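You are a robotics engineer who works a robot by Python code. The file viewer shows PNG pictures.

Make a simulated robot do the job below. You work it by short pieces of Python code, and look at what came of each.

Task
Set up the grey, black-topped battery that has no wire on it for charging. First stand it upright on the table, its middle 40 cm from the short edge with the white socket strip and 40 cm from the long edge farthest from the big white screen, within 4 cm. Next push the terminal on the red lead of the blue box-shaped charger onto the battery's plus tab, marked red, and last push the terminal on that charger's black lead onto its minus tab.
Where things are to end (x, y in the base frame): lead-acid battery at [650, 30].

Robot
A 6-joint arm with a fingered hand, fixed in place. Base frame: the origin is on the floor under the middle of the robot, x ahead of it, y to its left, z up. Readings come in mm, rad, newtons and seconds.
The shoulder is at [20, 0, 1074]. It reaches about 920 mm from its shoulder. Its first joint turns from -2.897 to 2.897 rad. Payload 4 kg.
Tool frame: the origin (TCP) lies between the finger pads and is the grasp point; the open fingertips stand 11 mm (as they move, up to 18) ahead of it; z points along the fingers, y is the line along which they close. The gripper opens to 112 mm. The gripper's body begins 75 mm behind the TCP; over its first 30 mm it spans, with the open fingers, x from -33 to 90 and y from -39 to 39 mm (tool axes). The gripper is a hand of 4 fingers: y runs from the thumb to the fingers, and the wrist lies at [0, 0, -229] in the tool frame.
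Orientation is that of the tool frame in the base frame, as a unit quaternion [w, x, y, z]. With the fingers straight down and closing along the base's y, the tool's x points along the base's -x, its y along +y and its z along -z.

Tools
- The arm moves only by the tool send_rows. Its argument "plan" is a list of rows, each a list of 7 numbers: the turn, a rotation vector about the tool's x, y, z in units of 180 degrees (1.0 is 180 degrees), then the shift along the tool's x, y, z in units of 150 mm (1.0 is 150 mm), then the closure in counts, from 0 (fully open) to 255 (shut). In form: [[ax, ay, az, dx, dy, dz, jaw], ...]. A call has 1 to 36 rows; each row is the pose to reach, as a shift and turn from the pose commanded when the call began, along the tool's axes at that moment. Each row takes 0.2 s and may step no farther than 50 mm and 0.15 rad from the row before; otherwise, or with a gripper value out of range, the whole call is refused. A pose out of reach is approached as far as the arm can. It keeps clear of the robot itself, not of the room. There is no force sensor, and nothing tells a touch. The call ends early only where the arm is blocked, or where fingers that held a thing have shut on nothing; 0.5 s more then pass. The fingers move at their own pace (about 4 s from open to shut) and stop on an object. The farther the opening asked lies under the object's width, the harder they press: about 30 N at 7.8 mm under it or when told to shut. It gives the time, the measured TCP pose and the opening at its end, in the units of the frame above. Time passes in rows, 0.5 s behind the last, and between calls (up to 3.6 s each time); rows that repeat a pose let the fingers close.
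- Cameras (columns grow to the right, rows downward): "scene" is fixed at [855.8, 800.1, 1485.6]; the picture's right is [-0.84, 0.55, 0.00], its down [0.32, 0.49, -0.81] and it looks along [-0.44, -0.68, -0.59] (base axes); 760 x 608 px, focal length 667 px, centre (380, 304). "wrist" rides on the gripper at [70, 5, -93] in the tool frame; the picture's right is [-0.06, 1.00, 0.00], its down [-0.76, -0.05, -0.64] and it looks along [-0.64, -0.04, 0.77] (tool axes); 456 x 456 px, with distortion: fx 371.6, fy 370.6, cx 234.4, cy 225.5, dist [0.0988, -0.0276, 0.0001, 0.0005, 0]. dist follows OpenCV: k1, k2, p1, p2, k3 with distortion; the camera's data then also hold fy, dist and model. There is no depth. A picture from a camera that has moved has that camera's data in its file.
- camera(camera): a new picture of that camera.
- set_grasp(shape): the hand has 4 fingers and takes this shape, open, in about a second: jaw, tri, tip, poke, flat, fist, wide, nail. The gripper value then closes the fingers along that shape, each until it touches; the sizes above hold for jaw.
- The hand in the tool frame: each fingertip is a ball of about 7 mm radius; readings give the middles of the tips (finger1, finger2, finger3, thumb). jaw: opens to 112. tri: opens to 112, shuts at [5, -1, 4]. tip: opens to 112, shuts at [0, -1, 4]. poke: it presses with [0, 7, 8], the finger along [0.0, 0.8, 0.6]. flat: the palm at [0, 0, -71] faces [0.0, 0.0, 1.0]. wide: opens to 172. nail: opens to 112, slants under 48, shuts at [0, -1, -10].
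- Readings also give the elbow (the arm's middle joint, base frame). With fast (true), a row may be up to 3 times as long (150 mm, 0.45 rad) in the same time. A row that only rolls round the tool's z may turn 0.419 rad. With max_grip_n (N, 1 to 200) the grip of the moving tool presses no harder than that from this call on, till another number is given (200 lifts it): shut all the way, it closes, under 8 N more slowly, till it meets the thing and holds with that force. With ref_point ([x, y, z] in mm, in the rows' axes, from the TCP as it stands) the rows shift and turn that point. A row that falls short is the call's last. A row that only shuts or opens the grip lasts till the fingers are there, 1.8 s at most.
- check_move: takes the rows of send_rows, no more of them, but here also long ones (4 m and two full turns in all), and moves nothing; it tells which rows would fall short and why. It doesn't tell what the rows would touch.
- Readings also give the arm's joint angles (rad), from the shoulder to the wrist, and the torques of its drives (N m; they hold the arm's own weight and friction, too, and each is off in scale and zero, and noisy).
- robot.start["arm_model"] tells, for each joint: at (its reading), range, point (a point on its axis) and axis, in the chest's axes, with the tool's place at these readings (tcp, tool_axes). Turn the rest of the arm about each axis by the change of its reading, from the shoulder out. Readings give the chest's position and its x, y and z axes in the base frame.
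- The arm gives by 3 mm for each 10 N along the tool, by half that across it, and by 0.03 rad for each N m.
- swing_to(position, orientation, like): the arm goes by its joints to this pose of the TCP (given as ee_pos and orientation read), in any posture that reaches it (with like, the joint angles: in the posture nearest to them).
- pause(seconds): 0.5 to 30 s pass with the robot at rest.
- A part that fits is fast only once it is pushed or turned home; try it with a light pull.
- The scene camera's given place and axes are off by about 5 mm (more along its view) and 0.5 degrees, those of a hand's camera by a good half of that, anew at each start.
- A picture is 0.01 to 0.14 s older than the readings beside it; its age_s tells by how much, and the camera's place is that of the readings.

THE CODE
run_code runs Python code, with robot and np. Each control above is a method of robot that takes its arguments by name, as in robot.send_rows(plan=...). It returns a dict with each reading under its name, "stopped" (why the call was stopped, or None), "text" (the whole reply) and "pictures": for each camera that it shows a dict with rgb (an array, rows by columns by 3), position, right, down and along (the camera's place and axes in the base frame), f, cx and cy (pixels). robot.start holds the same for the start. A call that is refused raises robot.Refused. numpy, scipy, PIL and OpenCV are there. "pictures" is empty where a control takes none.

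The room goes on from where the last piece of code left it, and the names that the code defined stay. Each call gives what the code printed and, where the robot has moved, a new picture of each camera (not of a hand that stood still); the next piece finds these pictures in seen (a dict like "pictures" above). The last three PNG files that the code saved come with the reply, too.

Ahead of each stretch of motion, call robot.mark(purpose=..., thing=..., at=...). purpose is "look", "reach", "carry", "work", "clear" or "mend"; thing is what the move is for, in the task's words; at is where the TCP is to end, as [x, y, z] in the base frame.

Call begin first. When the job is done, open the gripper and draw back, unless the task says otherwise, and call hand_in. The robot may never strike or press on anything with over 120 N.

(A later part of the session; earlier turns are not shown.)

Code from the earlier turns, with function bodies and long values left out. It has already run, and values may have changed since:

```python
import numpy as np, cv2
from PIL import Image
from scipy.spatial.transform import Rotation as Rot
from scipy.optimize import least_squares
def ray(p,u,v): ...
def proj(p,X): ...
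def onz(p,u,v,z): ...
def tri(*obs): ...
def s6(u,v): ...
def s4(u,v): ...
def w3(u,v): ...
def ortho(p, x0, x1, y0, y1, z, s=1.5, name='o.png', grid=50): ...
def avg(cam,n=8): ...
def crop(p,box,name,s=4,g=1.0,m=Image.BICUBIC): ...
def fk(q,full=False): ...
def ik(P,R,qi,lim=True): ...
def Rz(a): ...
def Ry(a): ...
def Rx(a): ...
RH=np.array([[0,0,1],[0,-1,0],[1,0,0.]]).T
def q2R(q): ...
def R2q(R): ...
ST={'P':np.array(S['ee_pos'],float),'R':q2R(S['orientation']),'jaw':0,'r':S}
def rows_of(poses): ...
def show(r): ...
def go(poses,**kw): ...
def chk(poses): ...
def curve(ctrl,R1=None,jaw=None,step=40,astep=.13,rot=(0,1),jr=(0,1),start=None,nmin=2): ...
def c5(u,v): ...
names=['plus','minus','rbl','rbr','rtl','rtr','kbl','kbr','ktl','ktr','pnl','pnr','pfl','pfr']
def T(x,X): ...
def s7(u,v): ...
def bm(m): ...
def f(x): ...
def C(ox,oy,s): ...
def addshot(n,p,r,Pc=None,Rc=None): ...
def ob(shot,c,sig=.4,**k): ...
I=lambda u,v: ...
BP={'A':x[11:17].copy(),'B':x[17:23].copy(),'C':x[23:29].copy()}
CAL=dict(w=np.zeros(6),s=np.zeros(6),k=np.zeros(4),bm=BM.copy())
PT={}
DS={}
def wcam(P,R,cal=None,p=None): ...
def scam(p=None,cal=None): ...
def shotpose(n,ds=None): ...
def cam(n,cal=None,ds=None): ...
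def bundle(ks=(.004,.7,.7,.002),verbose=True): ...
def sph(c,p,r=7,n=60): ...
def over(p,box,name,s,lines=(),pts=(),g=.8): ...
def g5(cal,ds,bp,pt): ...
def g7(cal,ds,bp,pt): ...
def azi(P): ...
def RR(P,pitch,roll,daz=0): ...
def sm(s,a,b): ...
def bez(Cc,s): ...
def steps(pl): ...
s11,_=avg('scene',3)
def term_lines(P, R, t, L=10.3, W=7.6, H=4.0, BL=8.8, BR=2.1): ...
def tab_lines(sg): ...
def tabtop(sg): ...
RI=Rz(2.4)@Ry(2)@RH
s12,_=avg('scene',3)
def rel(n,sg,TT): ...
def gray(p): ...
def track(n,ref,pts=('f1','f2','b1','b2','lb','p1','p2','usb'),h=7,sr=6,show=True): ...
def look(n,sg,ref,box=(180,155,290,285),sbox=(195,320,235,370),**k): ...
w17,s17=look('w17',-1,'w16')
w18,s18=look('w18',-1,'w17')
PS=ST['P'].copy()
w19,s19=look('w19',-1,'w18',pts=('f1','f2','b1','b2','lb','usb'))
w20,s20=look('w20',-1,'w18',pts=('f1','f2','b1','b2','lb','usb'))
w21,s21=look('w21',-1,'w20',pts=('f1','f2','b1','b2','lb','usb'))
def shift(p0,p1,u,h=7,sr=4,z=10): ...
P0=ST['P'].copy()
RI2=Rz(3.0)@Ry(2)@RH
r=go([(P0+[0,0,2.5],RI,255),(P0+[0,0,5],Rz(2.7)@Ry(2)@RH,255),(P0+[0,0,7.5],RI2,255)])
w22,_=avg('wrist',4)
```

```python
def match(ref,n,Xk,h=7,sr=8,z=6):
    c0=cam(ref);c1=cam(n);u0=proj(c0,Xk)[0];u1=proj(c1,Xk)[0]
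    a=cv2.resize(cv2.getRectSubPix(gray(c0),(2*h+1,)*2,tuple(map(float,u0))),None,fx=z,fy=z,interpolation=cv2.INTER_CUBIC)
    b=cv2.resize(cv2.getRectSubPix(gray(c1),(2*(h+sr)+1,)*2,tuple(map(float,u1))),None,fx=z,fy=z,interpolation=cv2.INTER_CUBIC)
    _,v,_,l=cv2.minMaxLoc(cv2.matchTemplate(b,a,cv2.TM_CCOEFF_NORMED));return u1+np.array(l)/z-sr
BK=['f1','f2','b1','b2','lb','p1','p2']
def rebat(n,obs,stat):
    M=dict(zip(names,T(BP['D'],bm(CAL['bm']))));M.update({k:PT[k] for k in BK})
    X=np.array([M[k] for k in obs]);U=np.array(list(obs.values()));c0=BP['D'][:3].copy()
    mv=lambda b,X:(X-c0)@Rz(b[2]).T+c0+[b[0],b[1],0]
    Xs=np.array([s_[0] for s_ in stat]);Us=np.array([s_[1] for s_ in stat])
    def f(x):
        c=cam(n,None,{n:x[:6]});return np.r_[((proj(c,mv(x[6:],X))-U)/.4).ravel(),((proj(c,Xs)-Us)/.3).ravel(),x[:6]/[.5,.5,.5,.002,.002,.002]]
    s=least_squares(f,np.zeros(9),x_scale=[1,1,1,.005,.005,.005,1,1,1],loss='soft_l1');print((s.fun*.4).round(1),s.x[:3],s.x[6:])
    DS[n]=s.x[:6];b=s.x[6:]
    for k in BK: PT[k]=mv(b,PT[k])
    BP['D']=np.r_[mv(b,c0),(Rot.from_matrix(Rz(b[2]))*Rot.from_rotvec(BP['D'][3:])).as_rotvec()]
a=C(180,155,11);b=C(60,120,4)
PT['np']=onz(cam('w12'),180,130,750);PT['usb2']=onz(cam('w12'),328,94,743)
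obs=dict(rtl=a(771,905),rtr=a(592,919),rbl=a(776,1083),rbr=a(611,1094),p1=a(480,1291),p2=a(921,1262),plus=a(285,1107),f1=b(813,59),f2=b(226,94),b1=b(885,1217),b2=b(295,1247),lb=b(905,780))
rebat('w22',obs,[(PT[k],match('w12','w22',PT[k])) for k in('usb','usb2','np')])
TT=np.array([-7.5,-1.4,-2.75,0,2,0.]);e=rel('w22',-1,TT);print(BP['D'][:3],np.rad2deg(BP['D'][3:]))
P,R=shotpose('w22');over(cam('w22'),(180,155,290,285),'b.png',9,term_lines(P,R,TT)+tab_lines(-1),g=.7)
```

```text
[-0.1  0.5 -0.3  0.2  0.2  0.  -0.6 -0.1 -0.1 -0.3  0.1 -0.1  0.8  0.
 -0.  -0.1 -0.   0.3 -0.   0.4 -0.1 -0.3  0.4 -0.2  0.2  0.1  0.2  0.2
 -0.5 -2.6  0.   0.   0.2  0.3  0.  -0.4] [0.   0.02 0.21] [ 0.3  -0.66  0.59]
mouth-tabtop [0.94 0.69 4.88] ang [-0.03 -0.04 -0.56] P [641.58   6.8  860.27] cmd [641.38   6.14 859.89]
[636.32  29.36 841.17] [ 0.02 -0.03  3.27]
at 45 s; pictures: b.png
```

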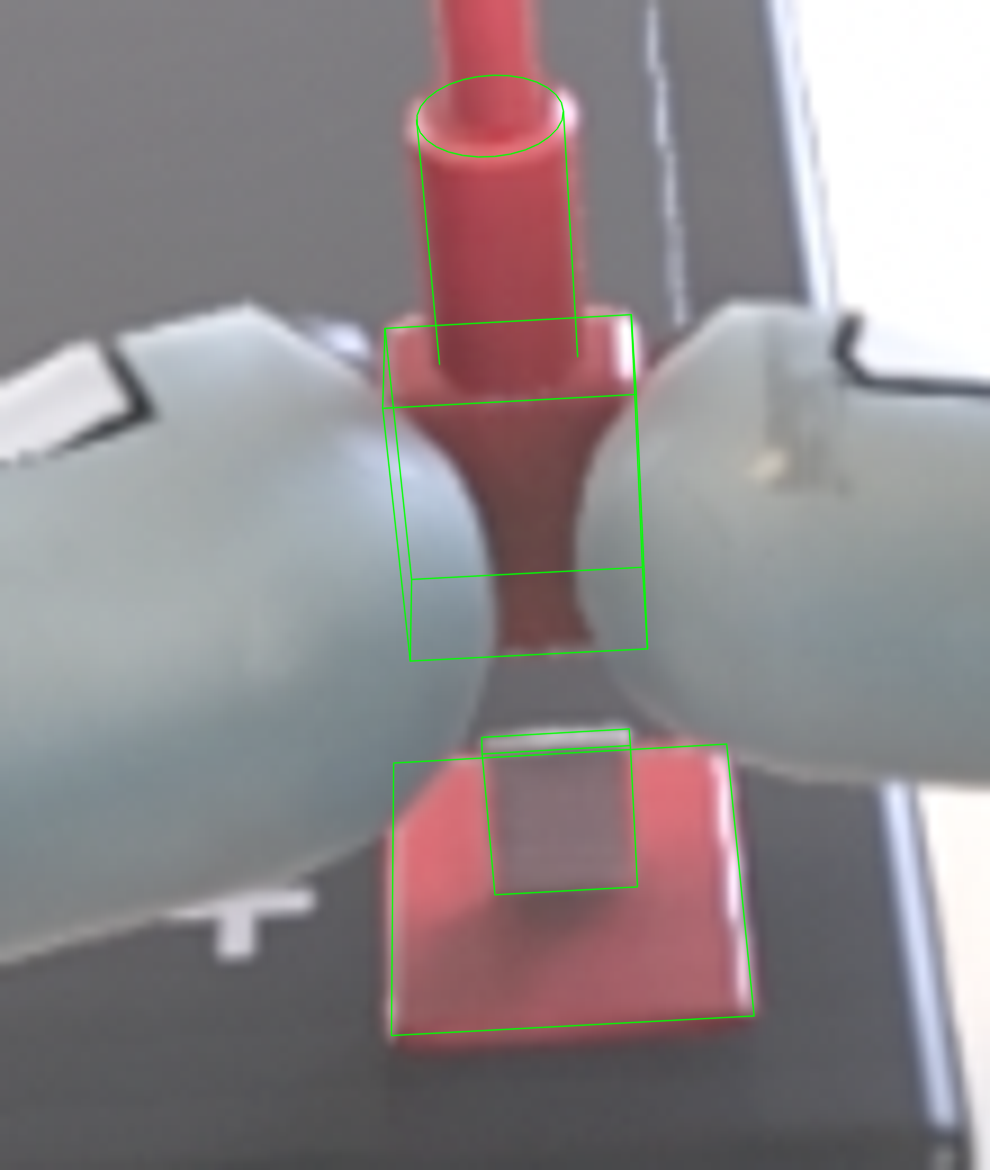

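```python
TP=('f1','f2','b1','b2','lb','p1','p2','usb','usb2')
P0=ST['P'].copy()
r=go([(P0+[-.6,-.5,-2],RI2,255),(P0+[-.6,-.5,-4.2],RI2,255)])
w23,s23=look('w23',-1,'w22',pts=TP)
```

```text
t 46.1 stop None pos [639.6, 5.0, 856.4] cmd [640.78   5.64 855.69] rot err deg [-0.11 -0.14 -0.08] w 0.0
 tips [[18.5, 73.1, -0.3], [0.2, 7.5, -8.7], [-19.6, 73.2, 0.7], [0.0, -9.7, -10.7]]
 q [-0.035, 1.239, 0.0, 1.984, 0.257, -1.621, 1.826] tau [0.13, -21.57, -1.12, -1.71, 0.13, -0.81, -0.04]
w23 [640.64   7.21 857.23] [639.6, 5.0, 856.4] [641.     5.54 856.79]
9 pts, res px [ 0.  -0.1  1.6 -3.9  0.2  0.2  0.1 -0.1 -0.2 -0.2 -0.3  1.   0.1  0.1
 -0.   0.  -0.2  0.1] d [1.03 0.2  0.19] [ 0.04 -0.03 -0.23]
mouth-tabtop [ 0.81 -0.01  1.61] ang [-0.05 -0.09 -0.59] P [641.44   6.11 857.  ] cmd [640.78   5.64 855.69]
at 46 s; pictures: scene, wrist, b.png, c.png
```

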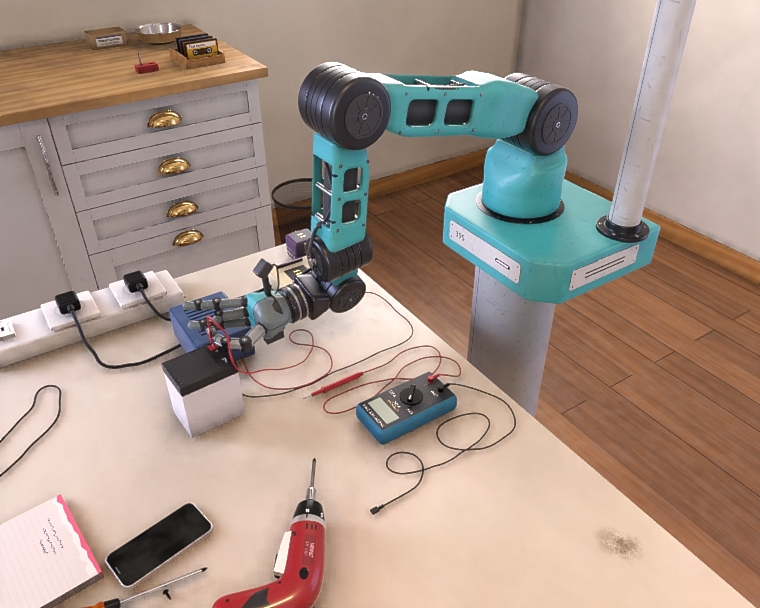

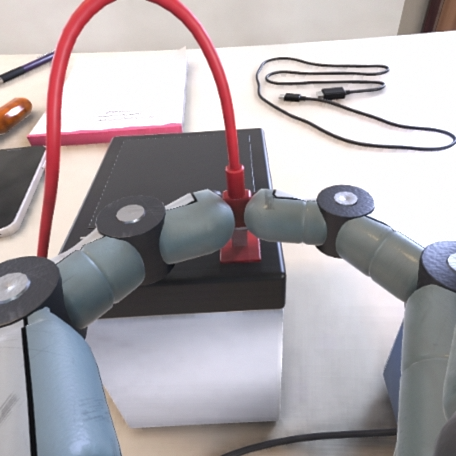

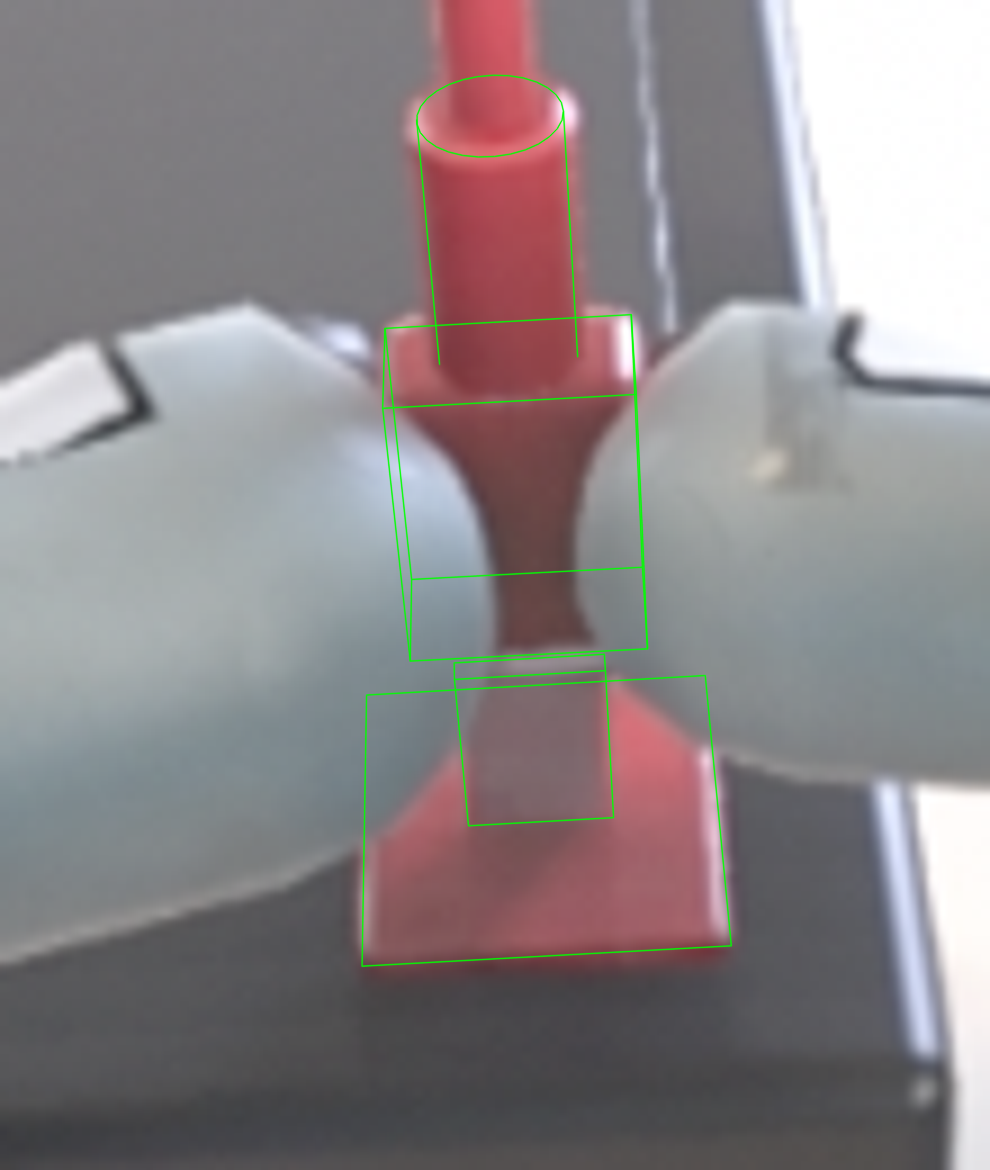

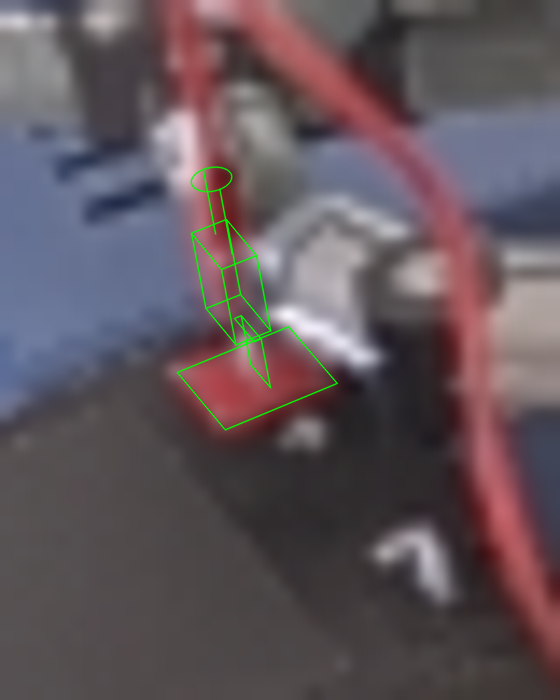

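```python
TP=('f1','b1','b2','lb','p1','p2','usb','usb2')
r=go([(ST['P']+[-.6,0,-1.4],RI2,255)])
r=go([(ST['P']+[0,0,-1.7],RI2,255)])
w24,s24=look('w24',-1,'w23',pts=TP)
```

```text
t 46.6 stop None pos [640.3, 5.5, 854.3] cmd [640.18   5.64 854.29] rot err deg [-0.11 -0.22 -0.24] w 0.0
 tips [[18.5, 73.1, -0.3], [0.2, 7.5, -8.7], [-19.6, 73.2, 0.7], [0.0, -9.7, -10.7]]
 q [-0.035, 1.244, 0.0, 1.983, 0.257, -1.625, 1.824] tau [0.69, -21.54, -1.12, -1.13, 0.33, -0.82, 0.09]
t 47.1 stop None pos [640.7, 4.4, 852.0] cmd [640.18   5.64 852.59] rot err deg [-0.03 -0.22 -0.16] w 0.0
 tips [[18.5, 73.1, -0.3], [0.2, 7.5, -8.7], [-19.6, 73.2, 0.7], [0.0, -9.7, -10.7]]
 q [-0.035, 1.25, 0.0, 1.979, 0.255, -1.627, 1.824] tau [-0.05, -21.43, -1.5, -1.78, 0.18, -0.86, 0.01]
w24 [639.48   6.36 853.03] [640.7, 4.4, 852.0] [640.15   5.98 852.46]
7 pts, res px [-0.   0.3 -0.2  0.   0.1  0.1  0.2  0.1 -0.2 -0.5  0.1 -0.4  0.   0.1] d [ 0.54  0.38 -0.06] [-0.08  0.04 -0.17]
mouth-tabtop [ 0.01 -0.17 -2.95] ang [-0.14  0.   -0.57] P [640.65   5.96 852.44] cmd [640.18   5.64 852.59]
at 47 s; pictures: scene, wrist, b.png, c.png
```

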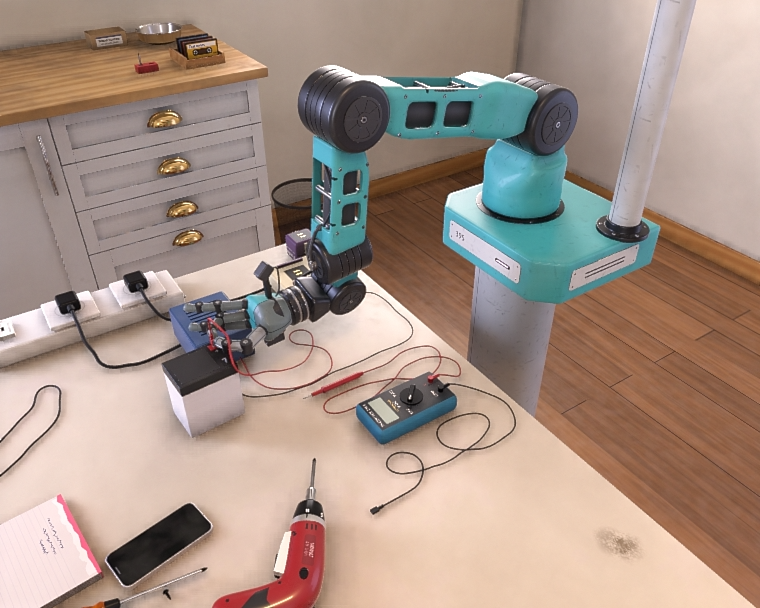

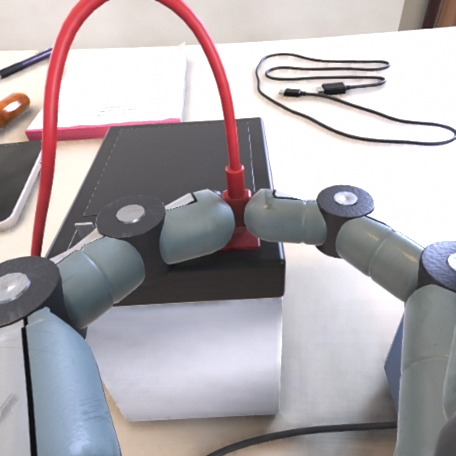

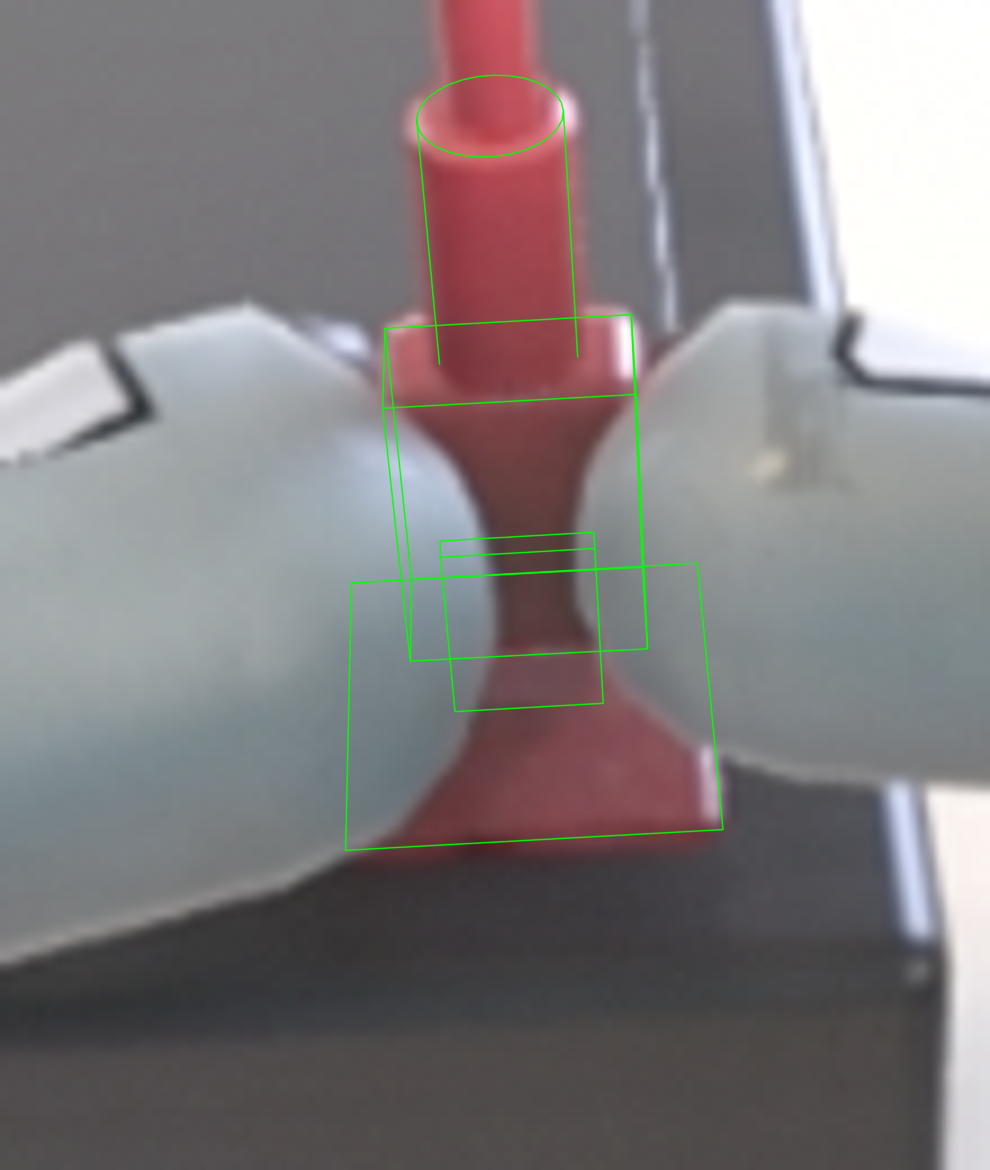

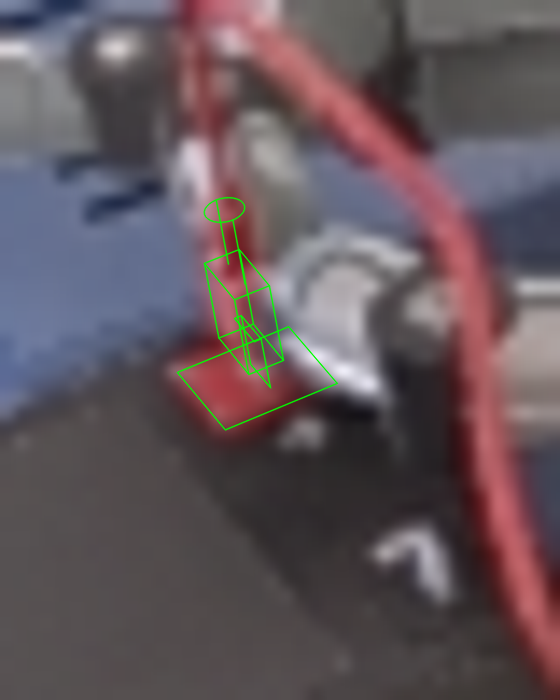

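```python
TP=('f1','b1','b2','lb','usb','usb2')
PS=np.array([640.4,5.7,848.5])
r=go([(PS+[0,0,d],RI2,255) for d in (2,0,-3,-6,-9,-10.5)])
w25,s25=look('w25',-1,'w24',pts=TP)
r=go([(PS+[0,0,d],RI2,255) for d in (-6,-2,0)])
w26,s26=look('w26',-1,'w24',pts=TP)
```

```text
t 48.5 stop None pos [641.2, 6.4, 848.6] cmd [640.4   5.7 838. ] rot err deg [ 0.07 -0.86 -0.08] w 0.0
 tips [[18.5, 73.1, -0.3], [0.2, 7.5, -8.7], [-19.6, 73.2, 0.7], [0.0, -9.7, -10.7]]
 q [-0.033, 1.271, 0.0, 1.962, 0.248, -1.642, 1.819] tau [0.1, -8.67, -0.76, 2.83, 0.07, 3.74, -0.15]
w25 [640.31   6.31 847.94] [641.2, 6.4, 848.6] [640.7    6.04 846.71]
6 pts, res px [-0.  -0.1  0.1  0.2  0.  -0.3 -0.   0.1  0.3 -0.2 -0.5  0.1] d [0.41 0.27 0.32] [ 0.03 -0.24 -0.06]
mouth-tabtop [ 0.6   0.4  -7.35] ang [ 0.01 -0.78 -0.43] P [641.14   6.52 848.07] cmd [640.4   5.7 838. ]
t 49.4 stop None pos [639.9, 4.7, 849.7] cmd [640.4   5.7 848.5] rot err deg [-0.03  0.03 -0.16] w 0.0
 tips [[18.5, 73.1, -0.3], [0.2, 7.5, -8.7], [-19.6, 73.2, 0.7], [0.0, -9.7, -10.7]]
 q [-0.037, 1.258, 0.0, 1.972, 0.267, -1.625, 1.836] tau [-0.36, -19.75, -1.31, -0.74, 0.22, -0.26, 0.06]
w26 [640.59   6.72 849.65] [639.9, 4.7, 849.7] [640.55   6.37 848.93]
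6 pts, res px [-0.2  0.2  0.3 -0.1 -0.6 -0.1  0.1 -0.  -0.  -0.1  0.2  0. ] d [ 0.7   0.33 -0.02] [ 0.02  0.02 -0.11]
mouth-tabtop [ 0.39  0.14 -5.97] ang [-0.02  0.07 -0.46] P [641.05   6.26 849.41] cmd [640.4   5.7 848.5]
at 49 s; pictures: scene, wrist, b.png, c.png
```

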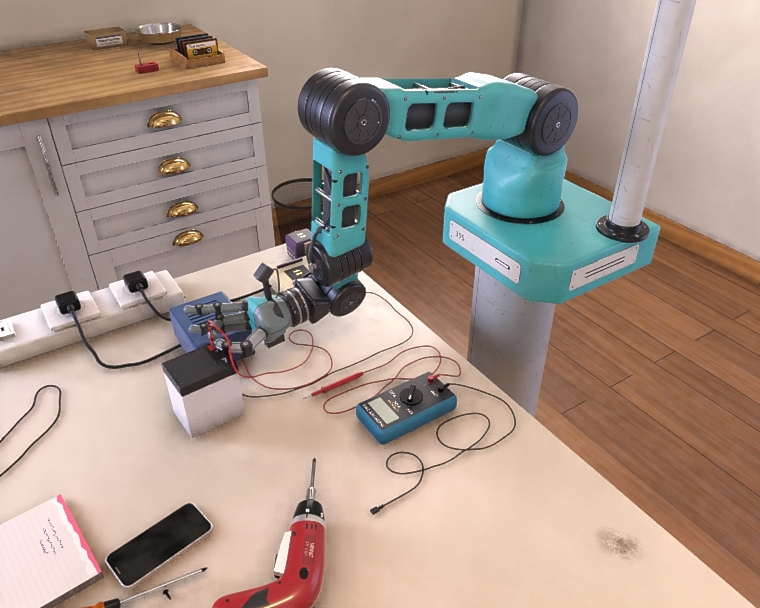

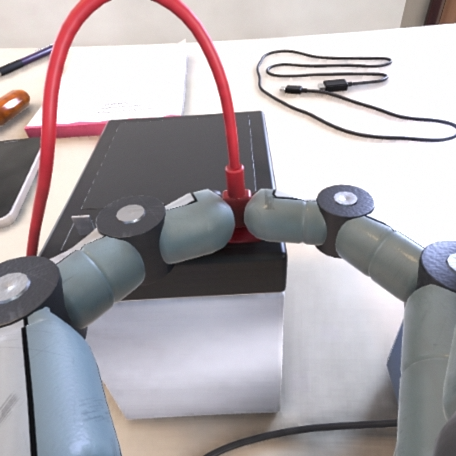

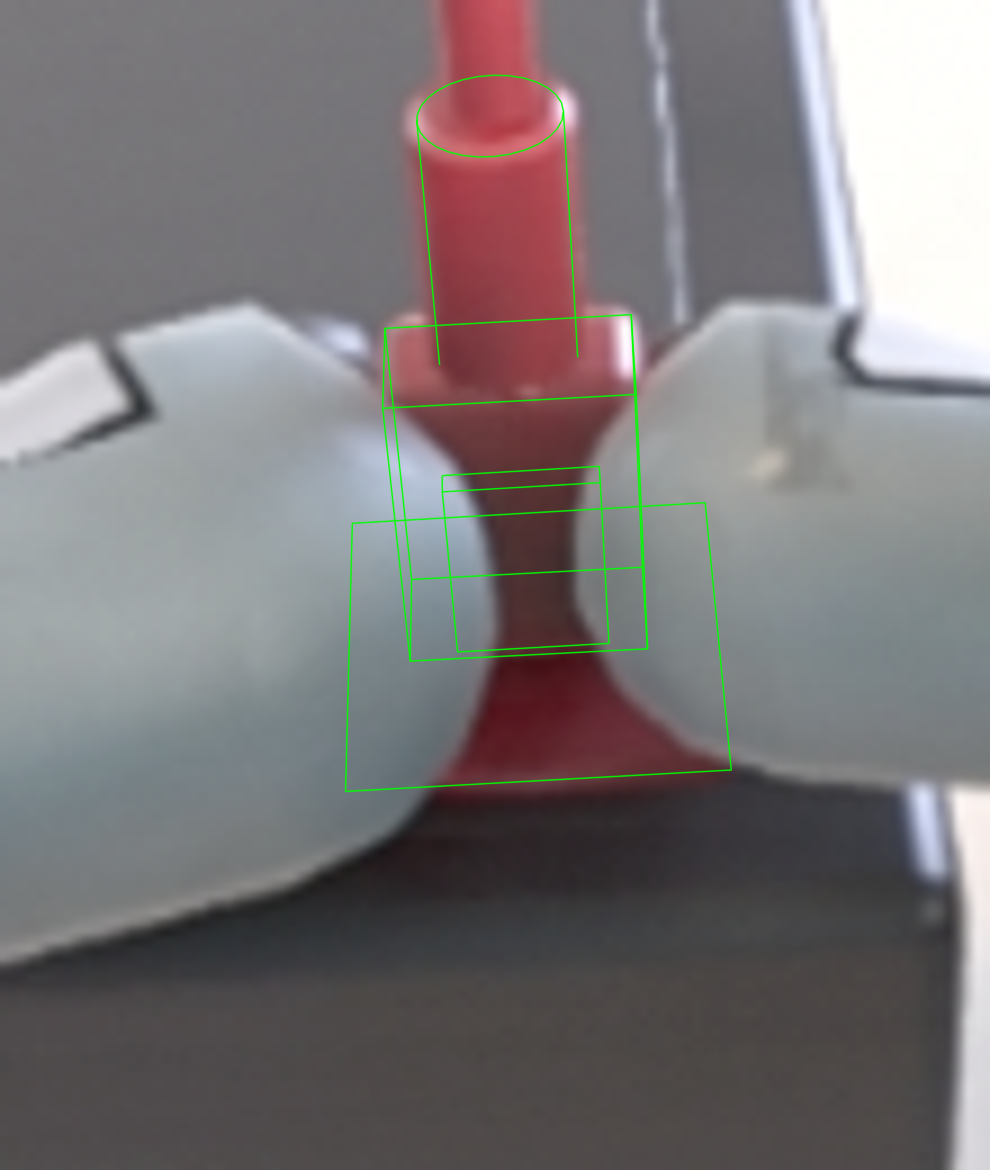

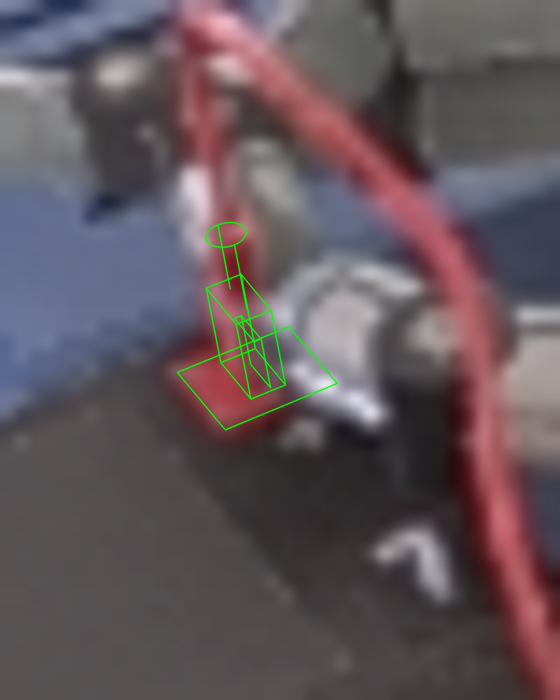

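```python
r=go([(PS+[0,0,d],RI2,255) for d in (1,1.9)])
w27,s27=look('w27',-1,'w26',pts=TP)
def force(r):
    t=r['joint torques'];print('Fz(up on hand) from J6 %.1f, J2 %.1f'%((t[5]+.85)/.227,(t[1]+21.9)/.62))
force(r)
```

```text
t 50.0 stop None pos [639.7, 4.5, 849.8] cmd [640.4   5.7 850.4] rot err deg [-0.03  0.03 -0.16] w 0.0
 tips [[18.5, 73.1, -0.3], [0.2, 7.5, -8.7], [-19.6, 73.2, 0.7], [0.5, -10.9, -10.7]]
 q [-0.037, 1.257, 0.0, 1.974, 0.272, -1.625, 1.841] tau [1.08, -23.95, -0.89, -0.98, 0.39, -1.12, -0.01]
w27 [640.36   6.52 849.69] [639.7, 4.5, 849.8] [640.17   6.04 849.16]
6 pts, res px [ 0.2  0.   0.1  0.  -0.  -0.  -0.1 -0.1  0.1  0.  -0.2 -0. ] d [0.77 0.41 0.2 ] [ 0.03  0.04 -0.1 ]
mouth-tabtop [ 0.18 -0.02 -5.63] ang [-0.02  0.13 -0.45] P [640.85   6.1  849.75] cmd [640.4   5.7 850.4]
Fz(up on hand) from J6 -1.2, J2 -3.3
at 50 s; pictures: scene, wrist, b.png, c.png
```

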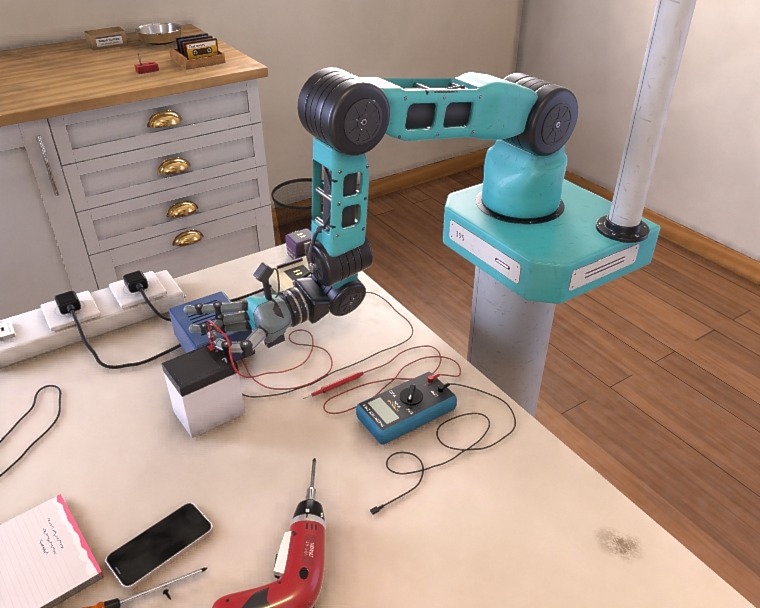

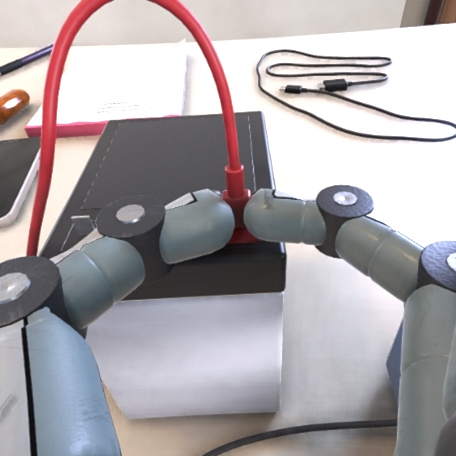

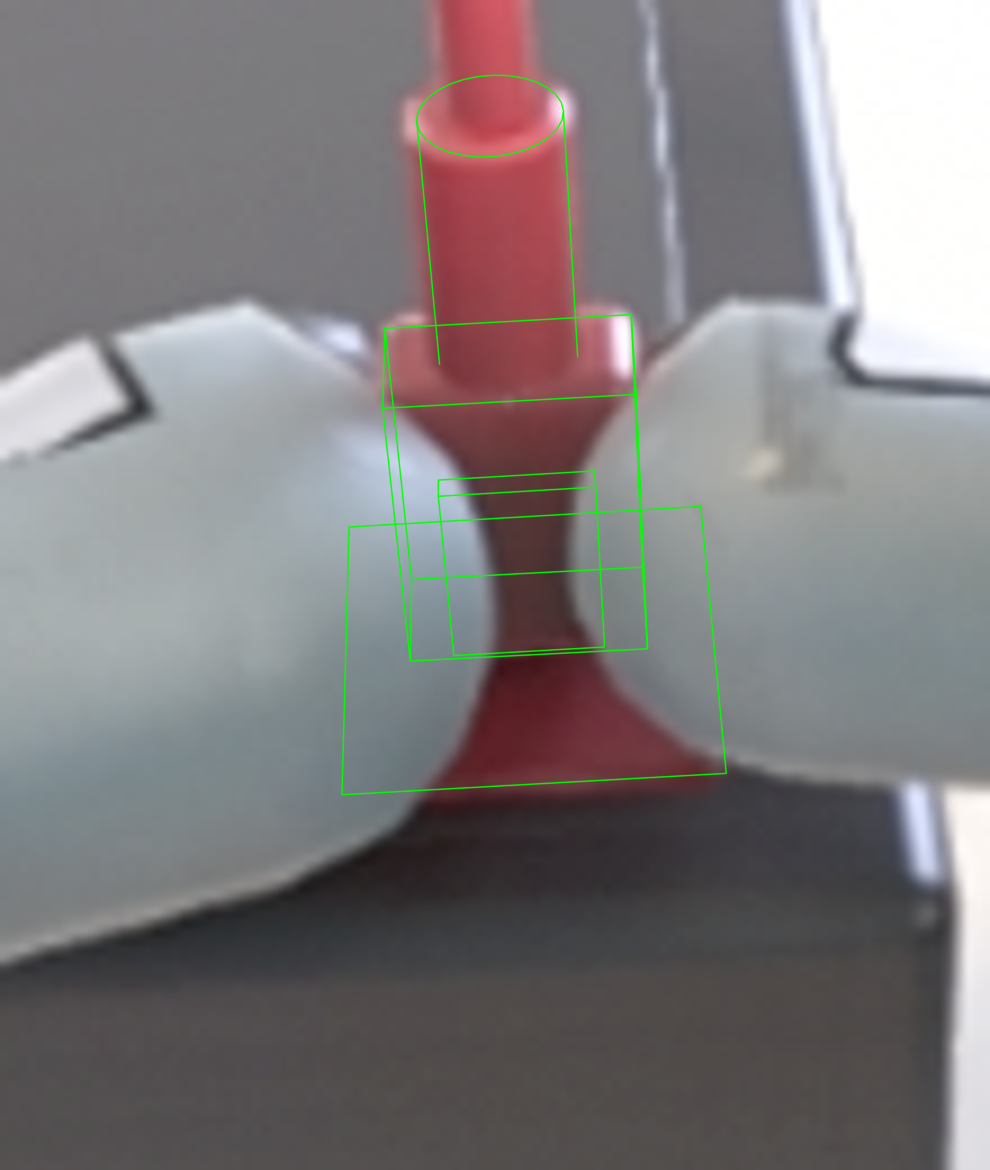

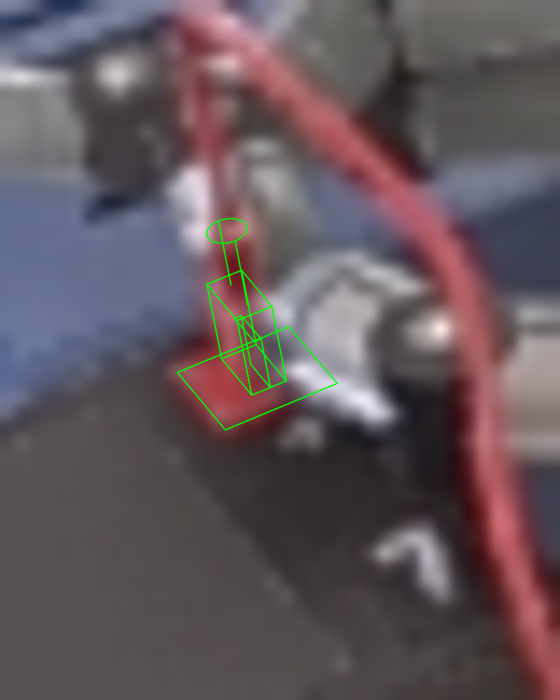

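```python
robot.mark(purpose='clear',thing='terminal on the red lead',at=[590,2,866])
P1=PS+[0,0,.8]
pl=[(P1,RI2,255),(P1,RI2,212)]
Pb=np.array([590,2,866.])
pl+=curve([P1+[-20,-1,3],Pb],RR(Pb,88,180),start=pl[-1],step=12)
r=go(pl)
w28,_=avg('wrist',4);s28,_=avg('scene',3);addshot('w28',w28,r,ST['P'],ST['R'])
track('w28','w11',pts=('f1','b1','b2','lb','usb'),sr=8)
c=cam('w28');Rb=Rot.from_rotvec(BP['D'][3:]).as_matrix()
def seated(sg,d=5.9): return term_lines(tabtop(sg)-[0,0,d],Rb@RH,np.zeros(6))
over(c,(180,80,290,200),'b.png',11,seated(-1)+tab_lines(-1),g=.7)
crop(s28,(150,230,420,450),'c.png',5,.8)
```

```text
t 53.1 stop None pos [589.8, 1.3, 866.0] cmd [590.   2. 866.] rot err deg [0.09 0.11 0.29] w 19.1
 tips [[19.4, 83.1, -7.3], [-0.1, 16.6, -9.5], [-19.0, 86.2, -9.7], [-0.5, -18.4, -11.4]]
 q [-0.003, 1.208, 0.0, 2.173, 0.007, -1.773, 1.58] tau [0.05, -20.15, -1.05, 0.14, 0.08, -0.95, 0.04]
w28 [588.49   3.09 865.7 ] [589.8, 1.3, 866.0] [590.   2. 866.]
5 pts, res px [ 1.   0.3  0.3  0.3 -0.2 -0.  -0.6 -0.4 -0.1 -0.5] d [-0.75  1.14  1.85] [ 0.   -0.07 -0.15]
at 53 s; pictures: scene, wrist, b.png, c.png
```

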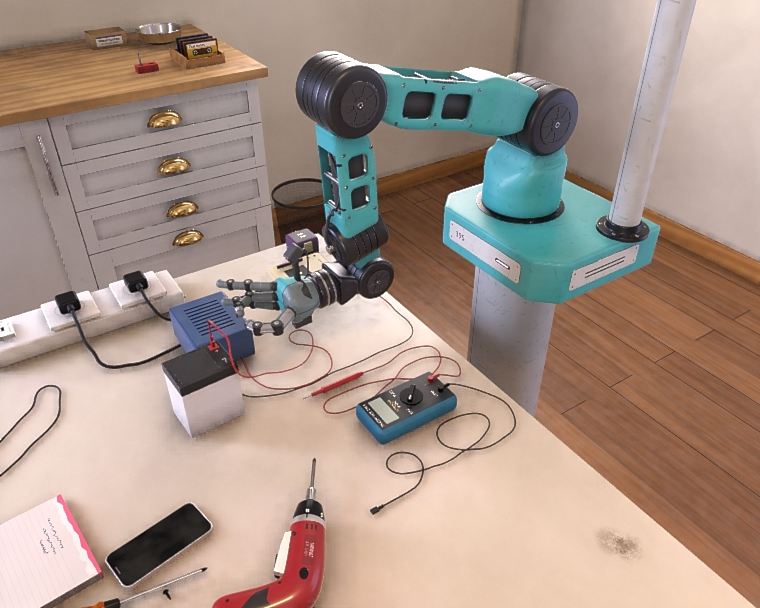

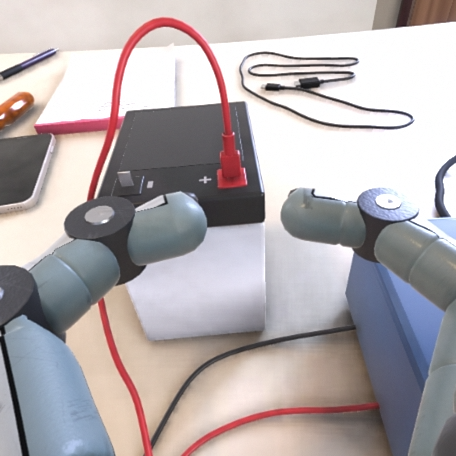

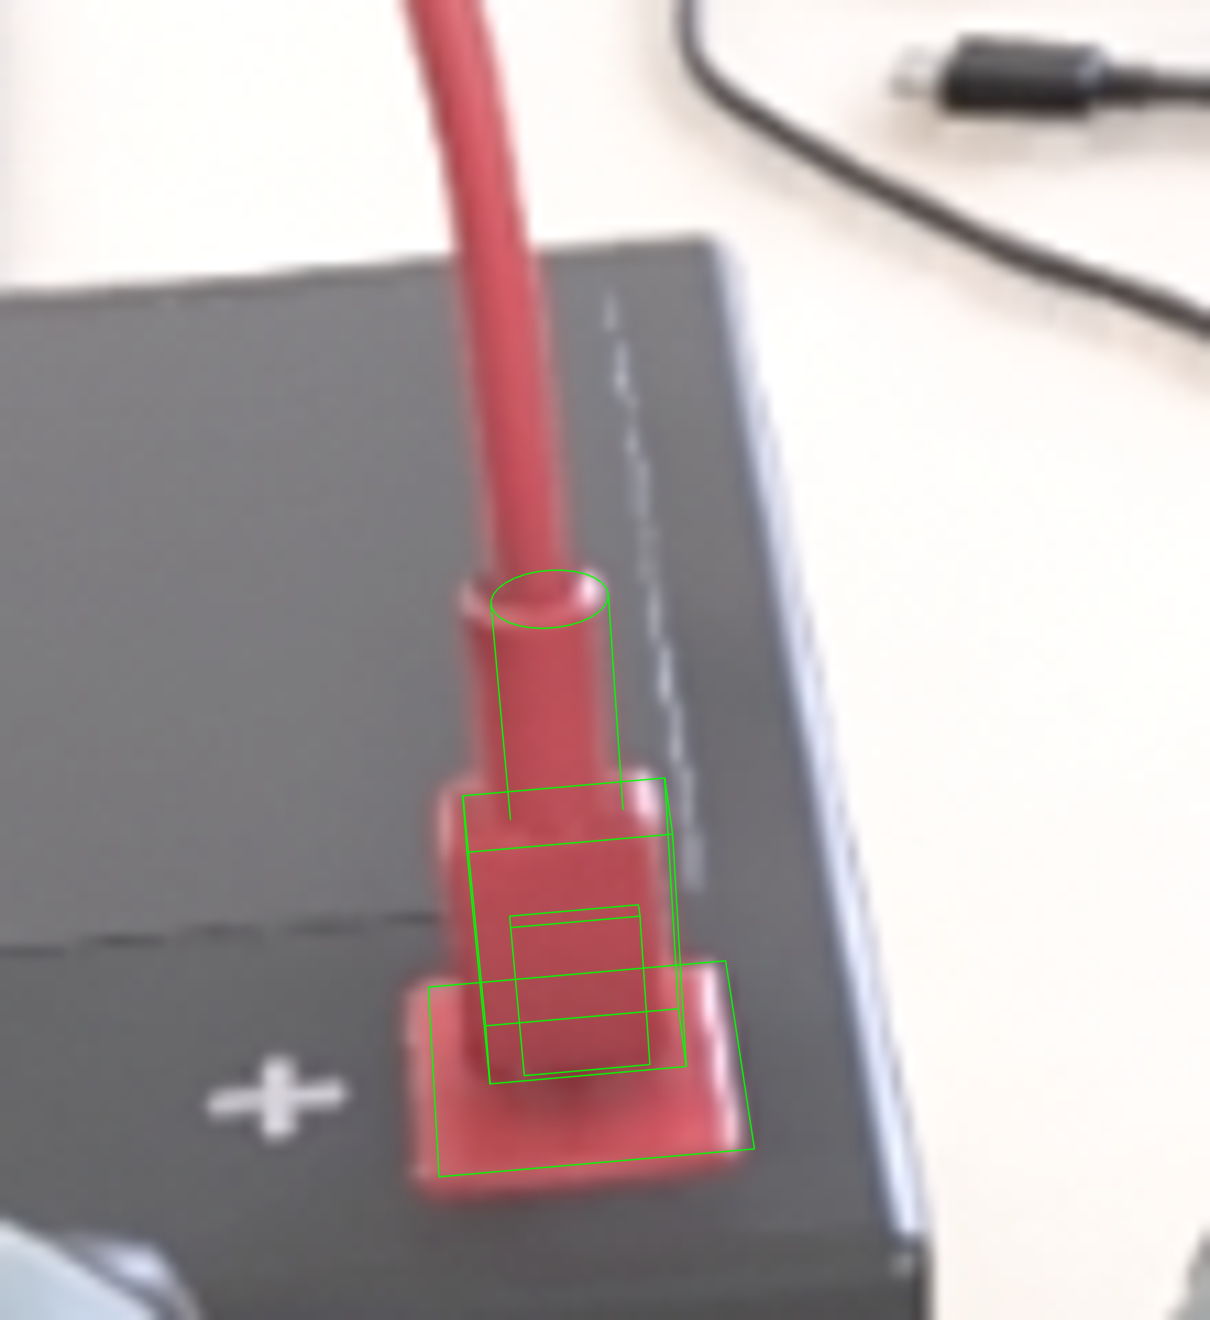

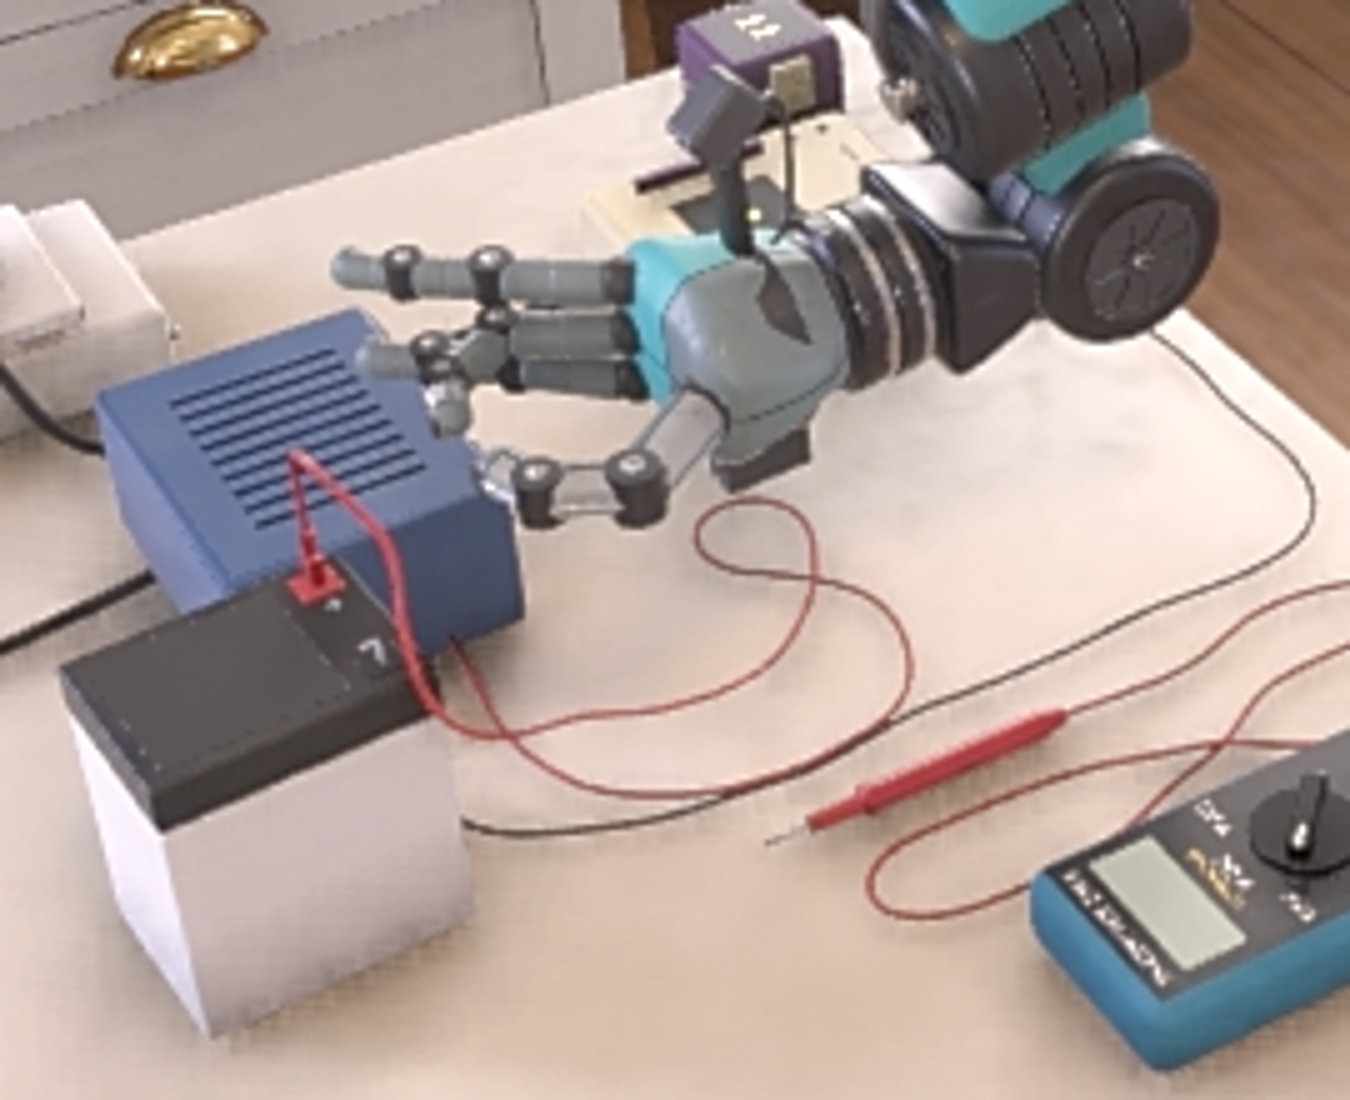

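```python
DS['w28']=np.zeros(6)
def lead3d(cw,wp,cs,sp):
    sp=np.array(sp,float);t=np.linspace(0,len(sp)-1,600);S_=np.c_[np.interp(t,range(len(sp)),sp[:,0]),np.interp(t,range(len(sp)),sp[:,1])]
    for u in wp:
        R_=[tri((cw,*u),(cs,*v)) for v in S_];e=np.array([r_[1][0] for r_ in R_])
        c=[i for i in range(1,599) if e[i]<=e[i-1] and e[i]<e[i+1] and e[i]<1.5]
        print(u,[R_[i][0].round(0) for i in c])
c=C(150,230,5)
lead3d(cam('w28'),[(222,90),(200,40),(165,21),(130,45),(117,90),(111,135),(98,170),(91,197),(102,310),(115,355),(135,395),(149,452)],scam(s28),[c(*p) for p in [(305,520),(297,470),(298,457),(330,480),(372,520),(396,565),(402,630),(422,690),(455,728),(500,738),(580,718),(660,708),(740,682),(790,640),(815,570)]])
```

```text
(222, 90) [array([637.,   8., 877.]), array([630.,   7., 880.])]
(200, 40) [array([638.,  13., 893.])]
(165, 21) [array([641.,  24., 899.]), array([641.,  24., 899.]), array([641.,  24., 899.]), array([641.,  24., 899.]), array([641.,  24., 899.]), array([640.,  24., 899.]), array([640.,  24., 899.]), array([640.,  24., 899.]), array([640.,  24., 899.]), array([640.,  23., 900.]), array([639.,  24., 899.])]
(130, 45) [array([646.,  39., 891.]), array([634.,  35., 894.])]
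(117, 90) [array([627.,  41., 883.])]
(111, 135) [array([625.,  47., 868.])]
(98, 170) [array([629.,  58., 852.])]
(91, 197) [array([629.,  65., 839.])]
(102, 310) [array([598.,  63., 804.])]
(115, 355) [array([582.,  56., 795.])]
(135, 395) [array([571.,  48., 786.])]
(149, 452) [array([555.,  42., 775.])]
at 53 s; pictures: none, as the robot has not moved
```

```python
robot.mark(purpose='reach',thing='red lead, to move it off the minus tab',at=[642,46,872])
Ph=np.array([642,46,872.])
pl=curve([(595,46,872),(615,46,872),Ph],None,jaw=195,step=14)
pl=[(P,RR(P,88,180),j) for P,R,j in pl]
r=go(pl)
s29,_=avg('scene',2);crop(s29,(170,280,330,420),'c.png',8,.8)
```

```text
t 54.7 stop None pos [642.4, 45.5, 873.3] cmd [642.  46. 872.] rot err deg [-0.01  0.03 -0.01] w 24.9
 tips [[19.4, 83.1, -7.3], [-0.1, 18.7, -10.2], [-19.0, 86.2, -9.7], [-0.9, -21.0, -11.1]]
 q [-0.072, 1.189, 0.0, 2.009, -0.019, -1.592, 1.552] tau [0.26, -21.75, -1.06, -1.27, 0.06, -0.81, 0.05]
at 55 s; pictures: scene, wrist, c.png
```

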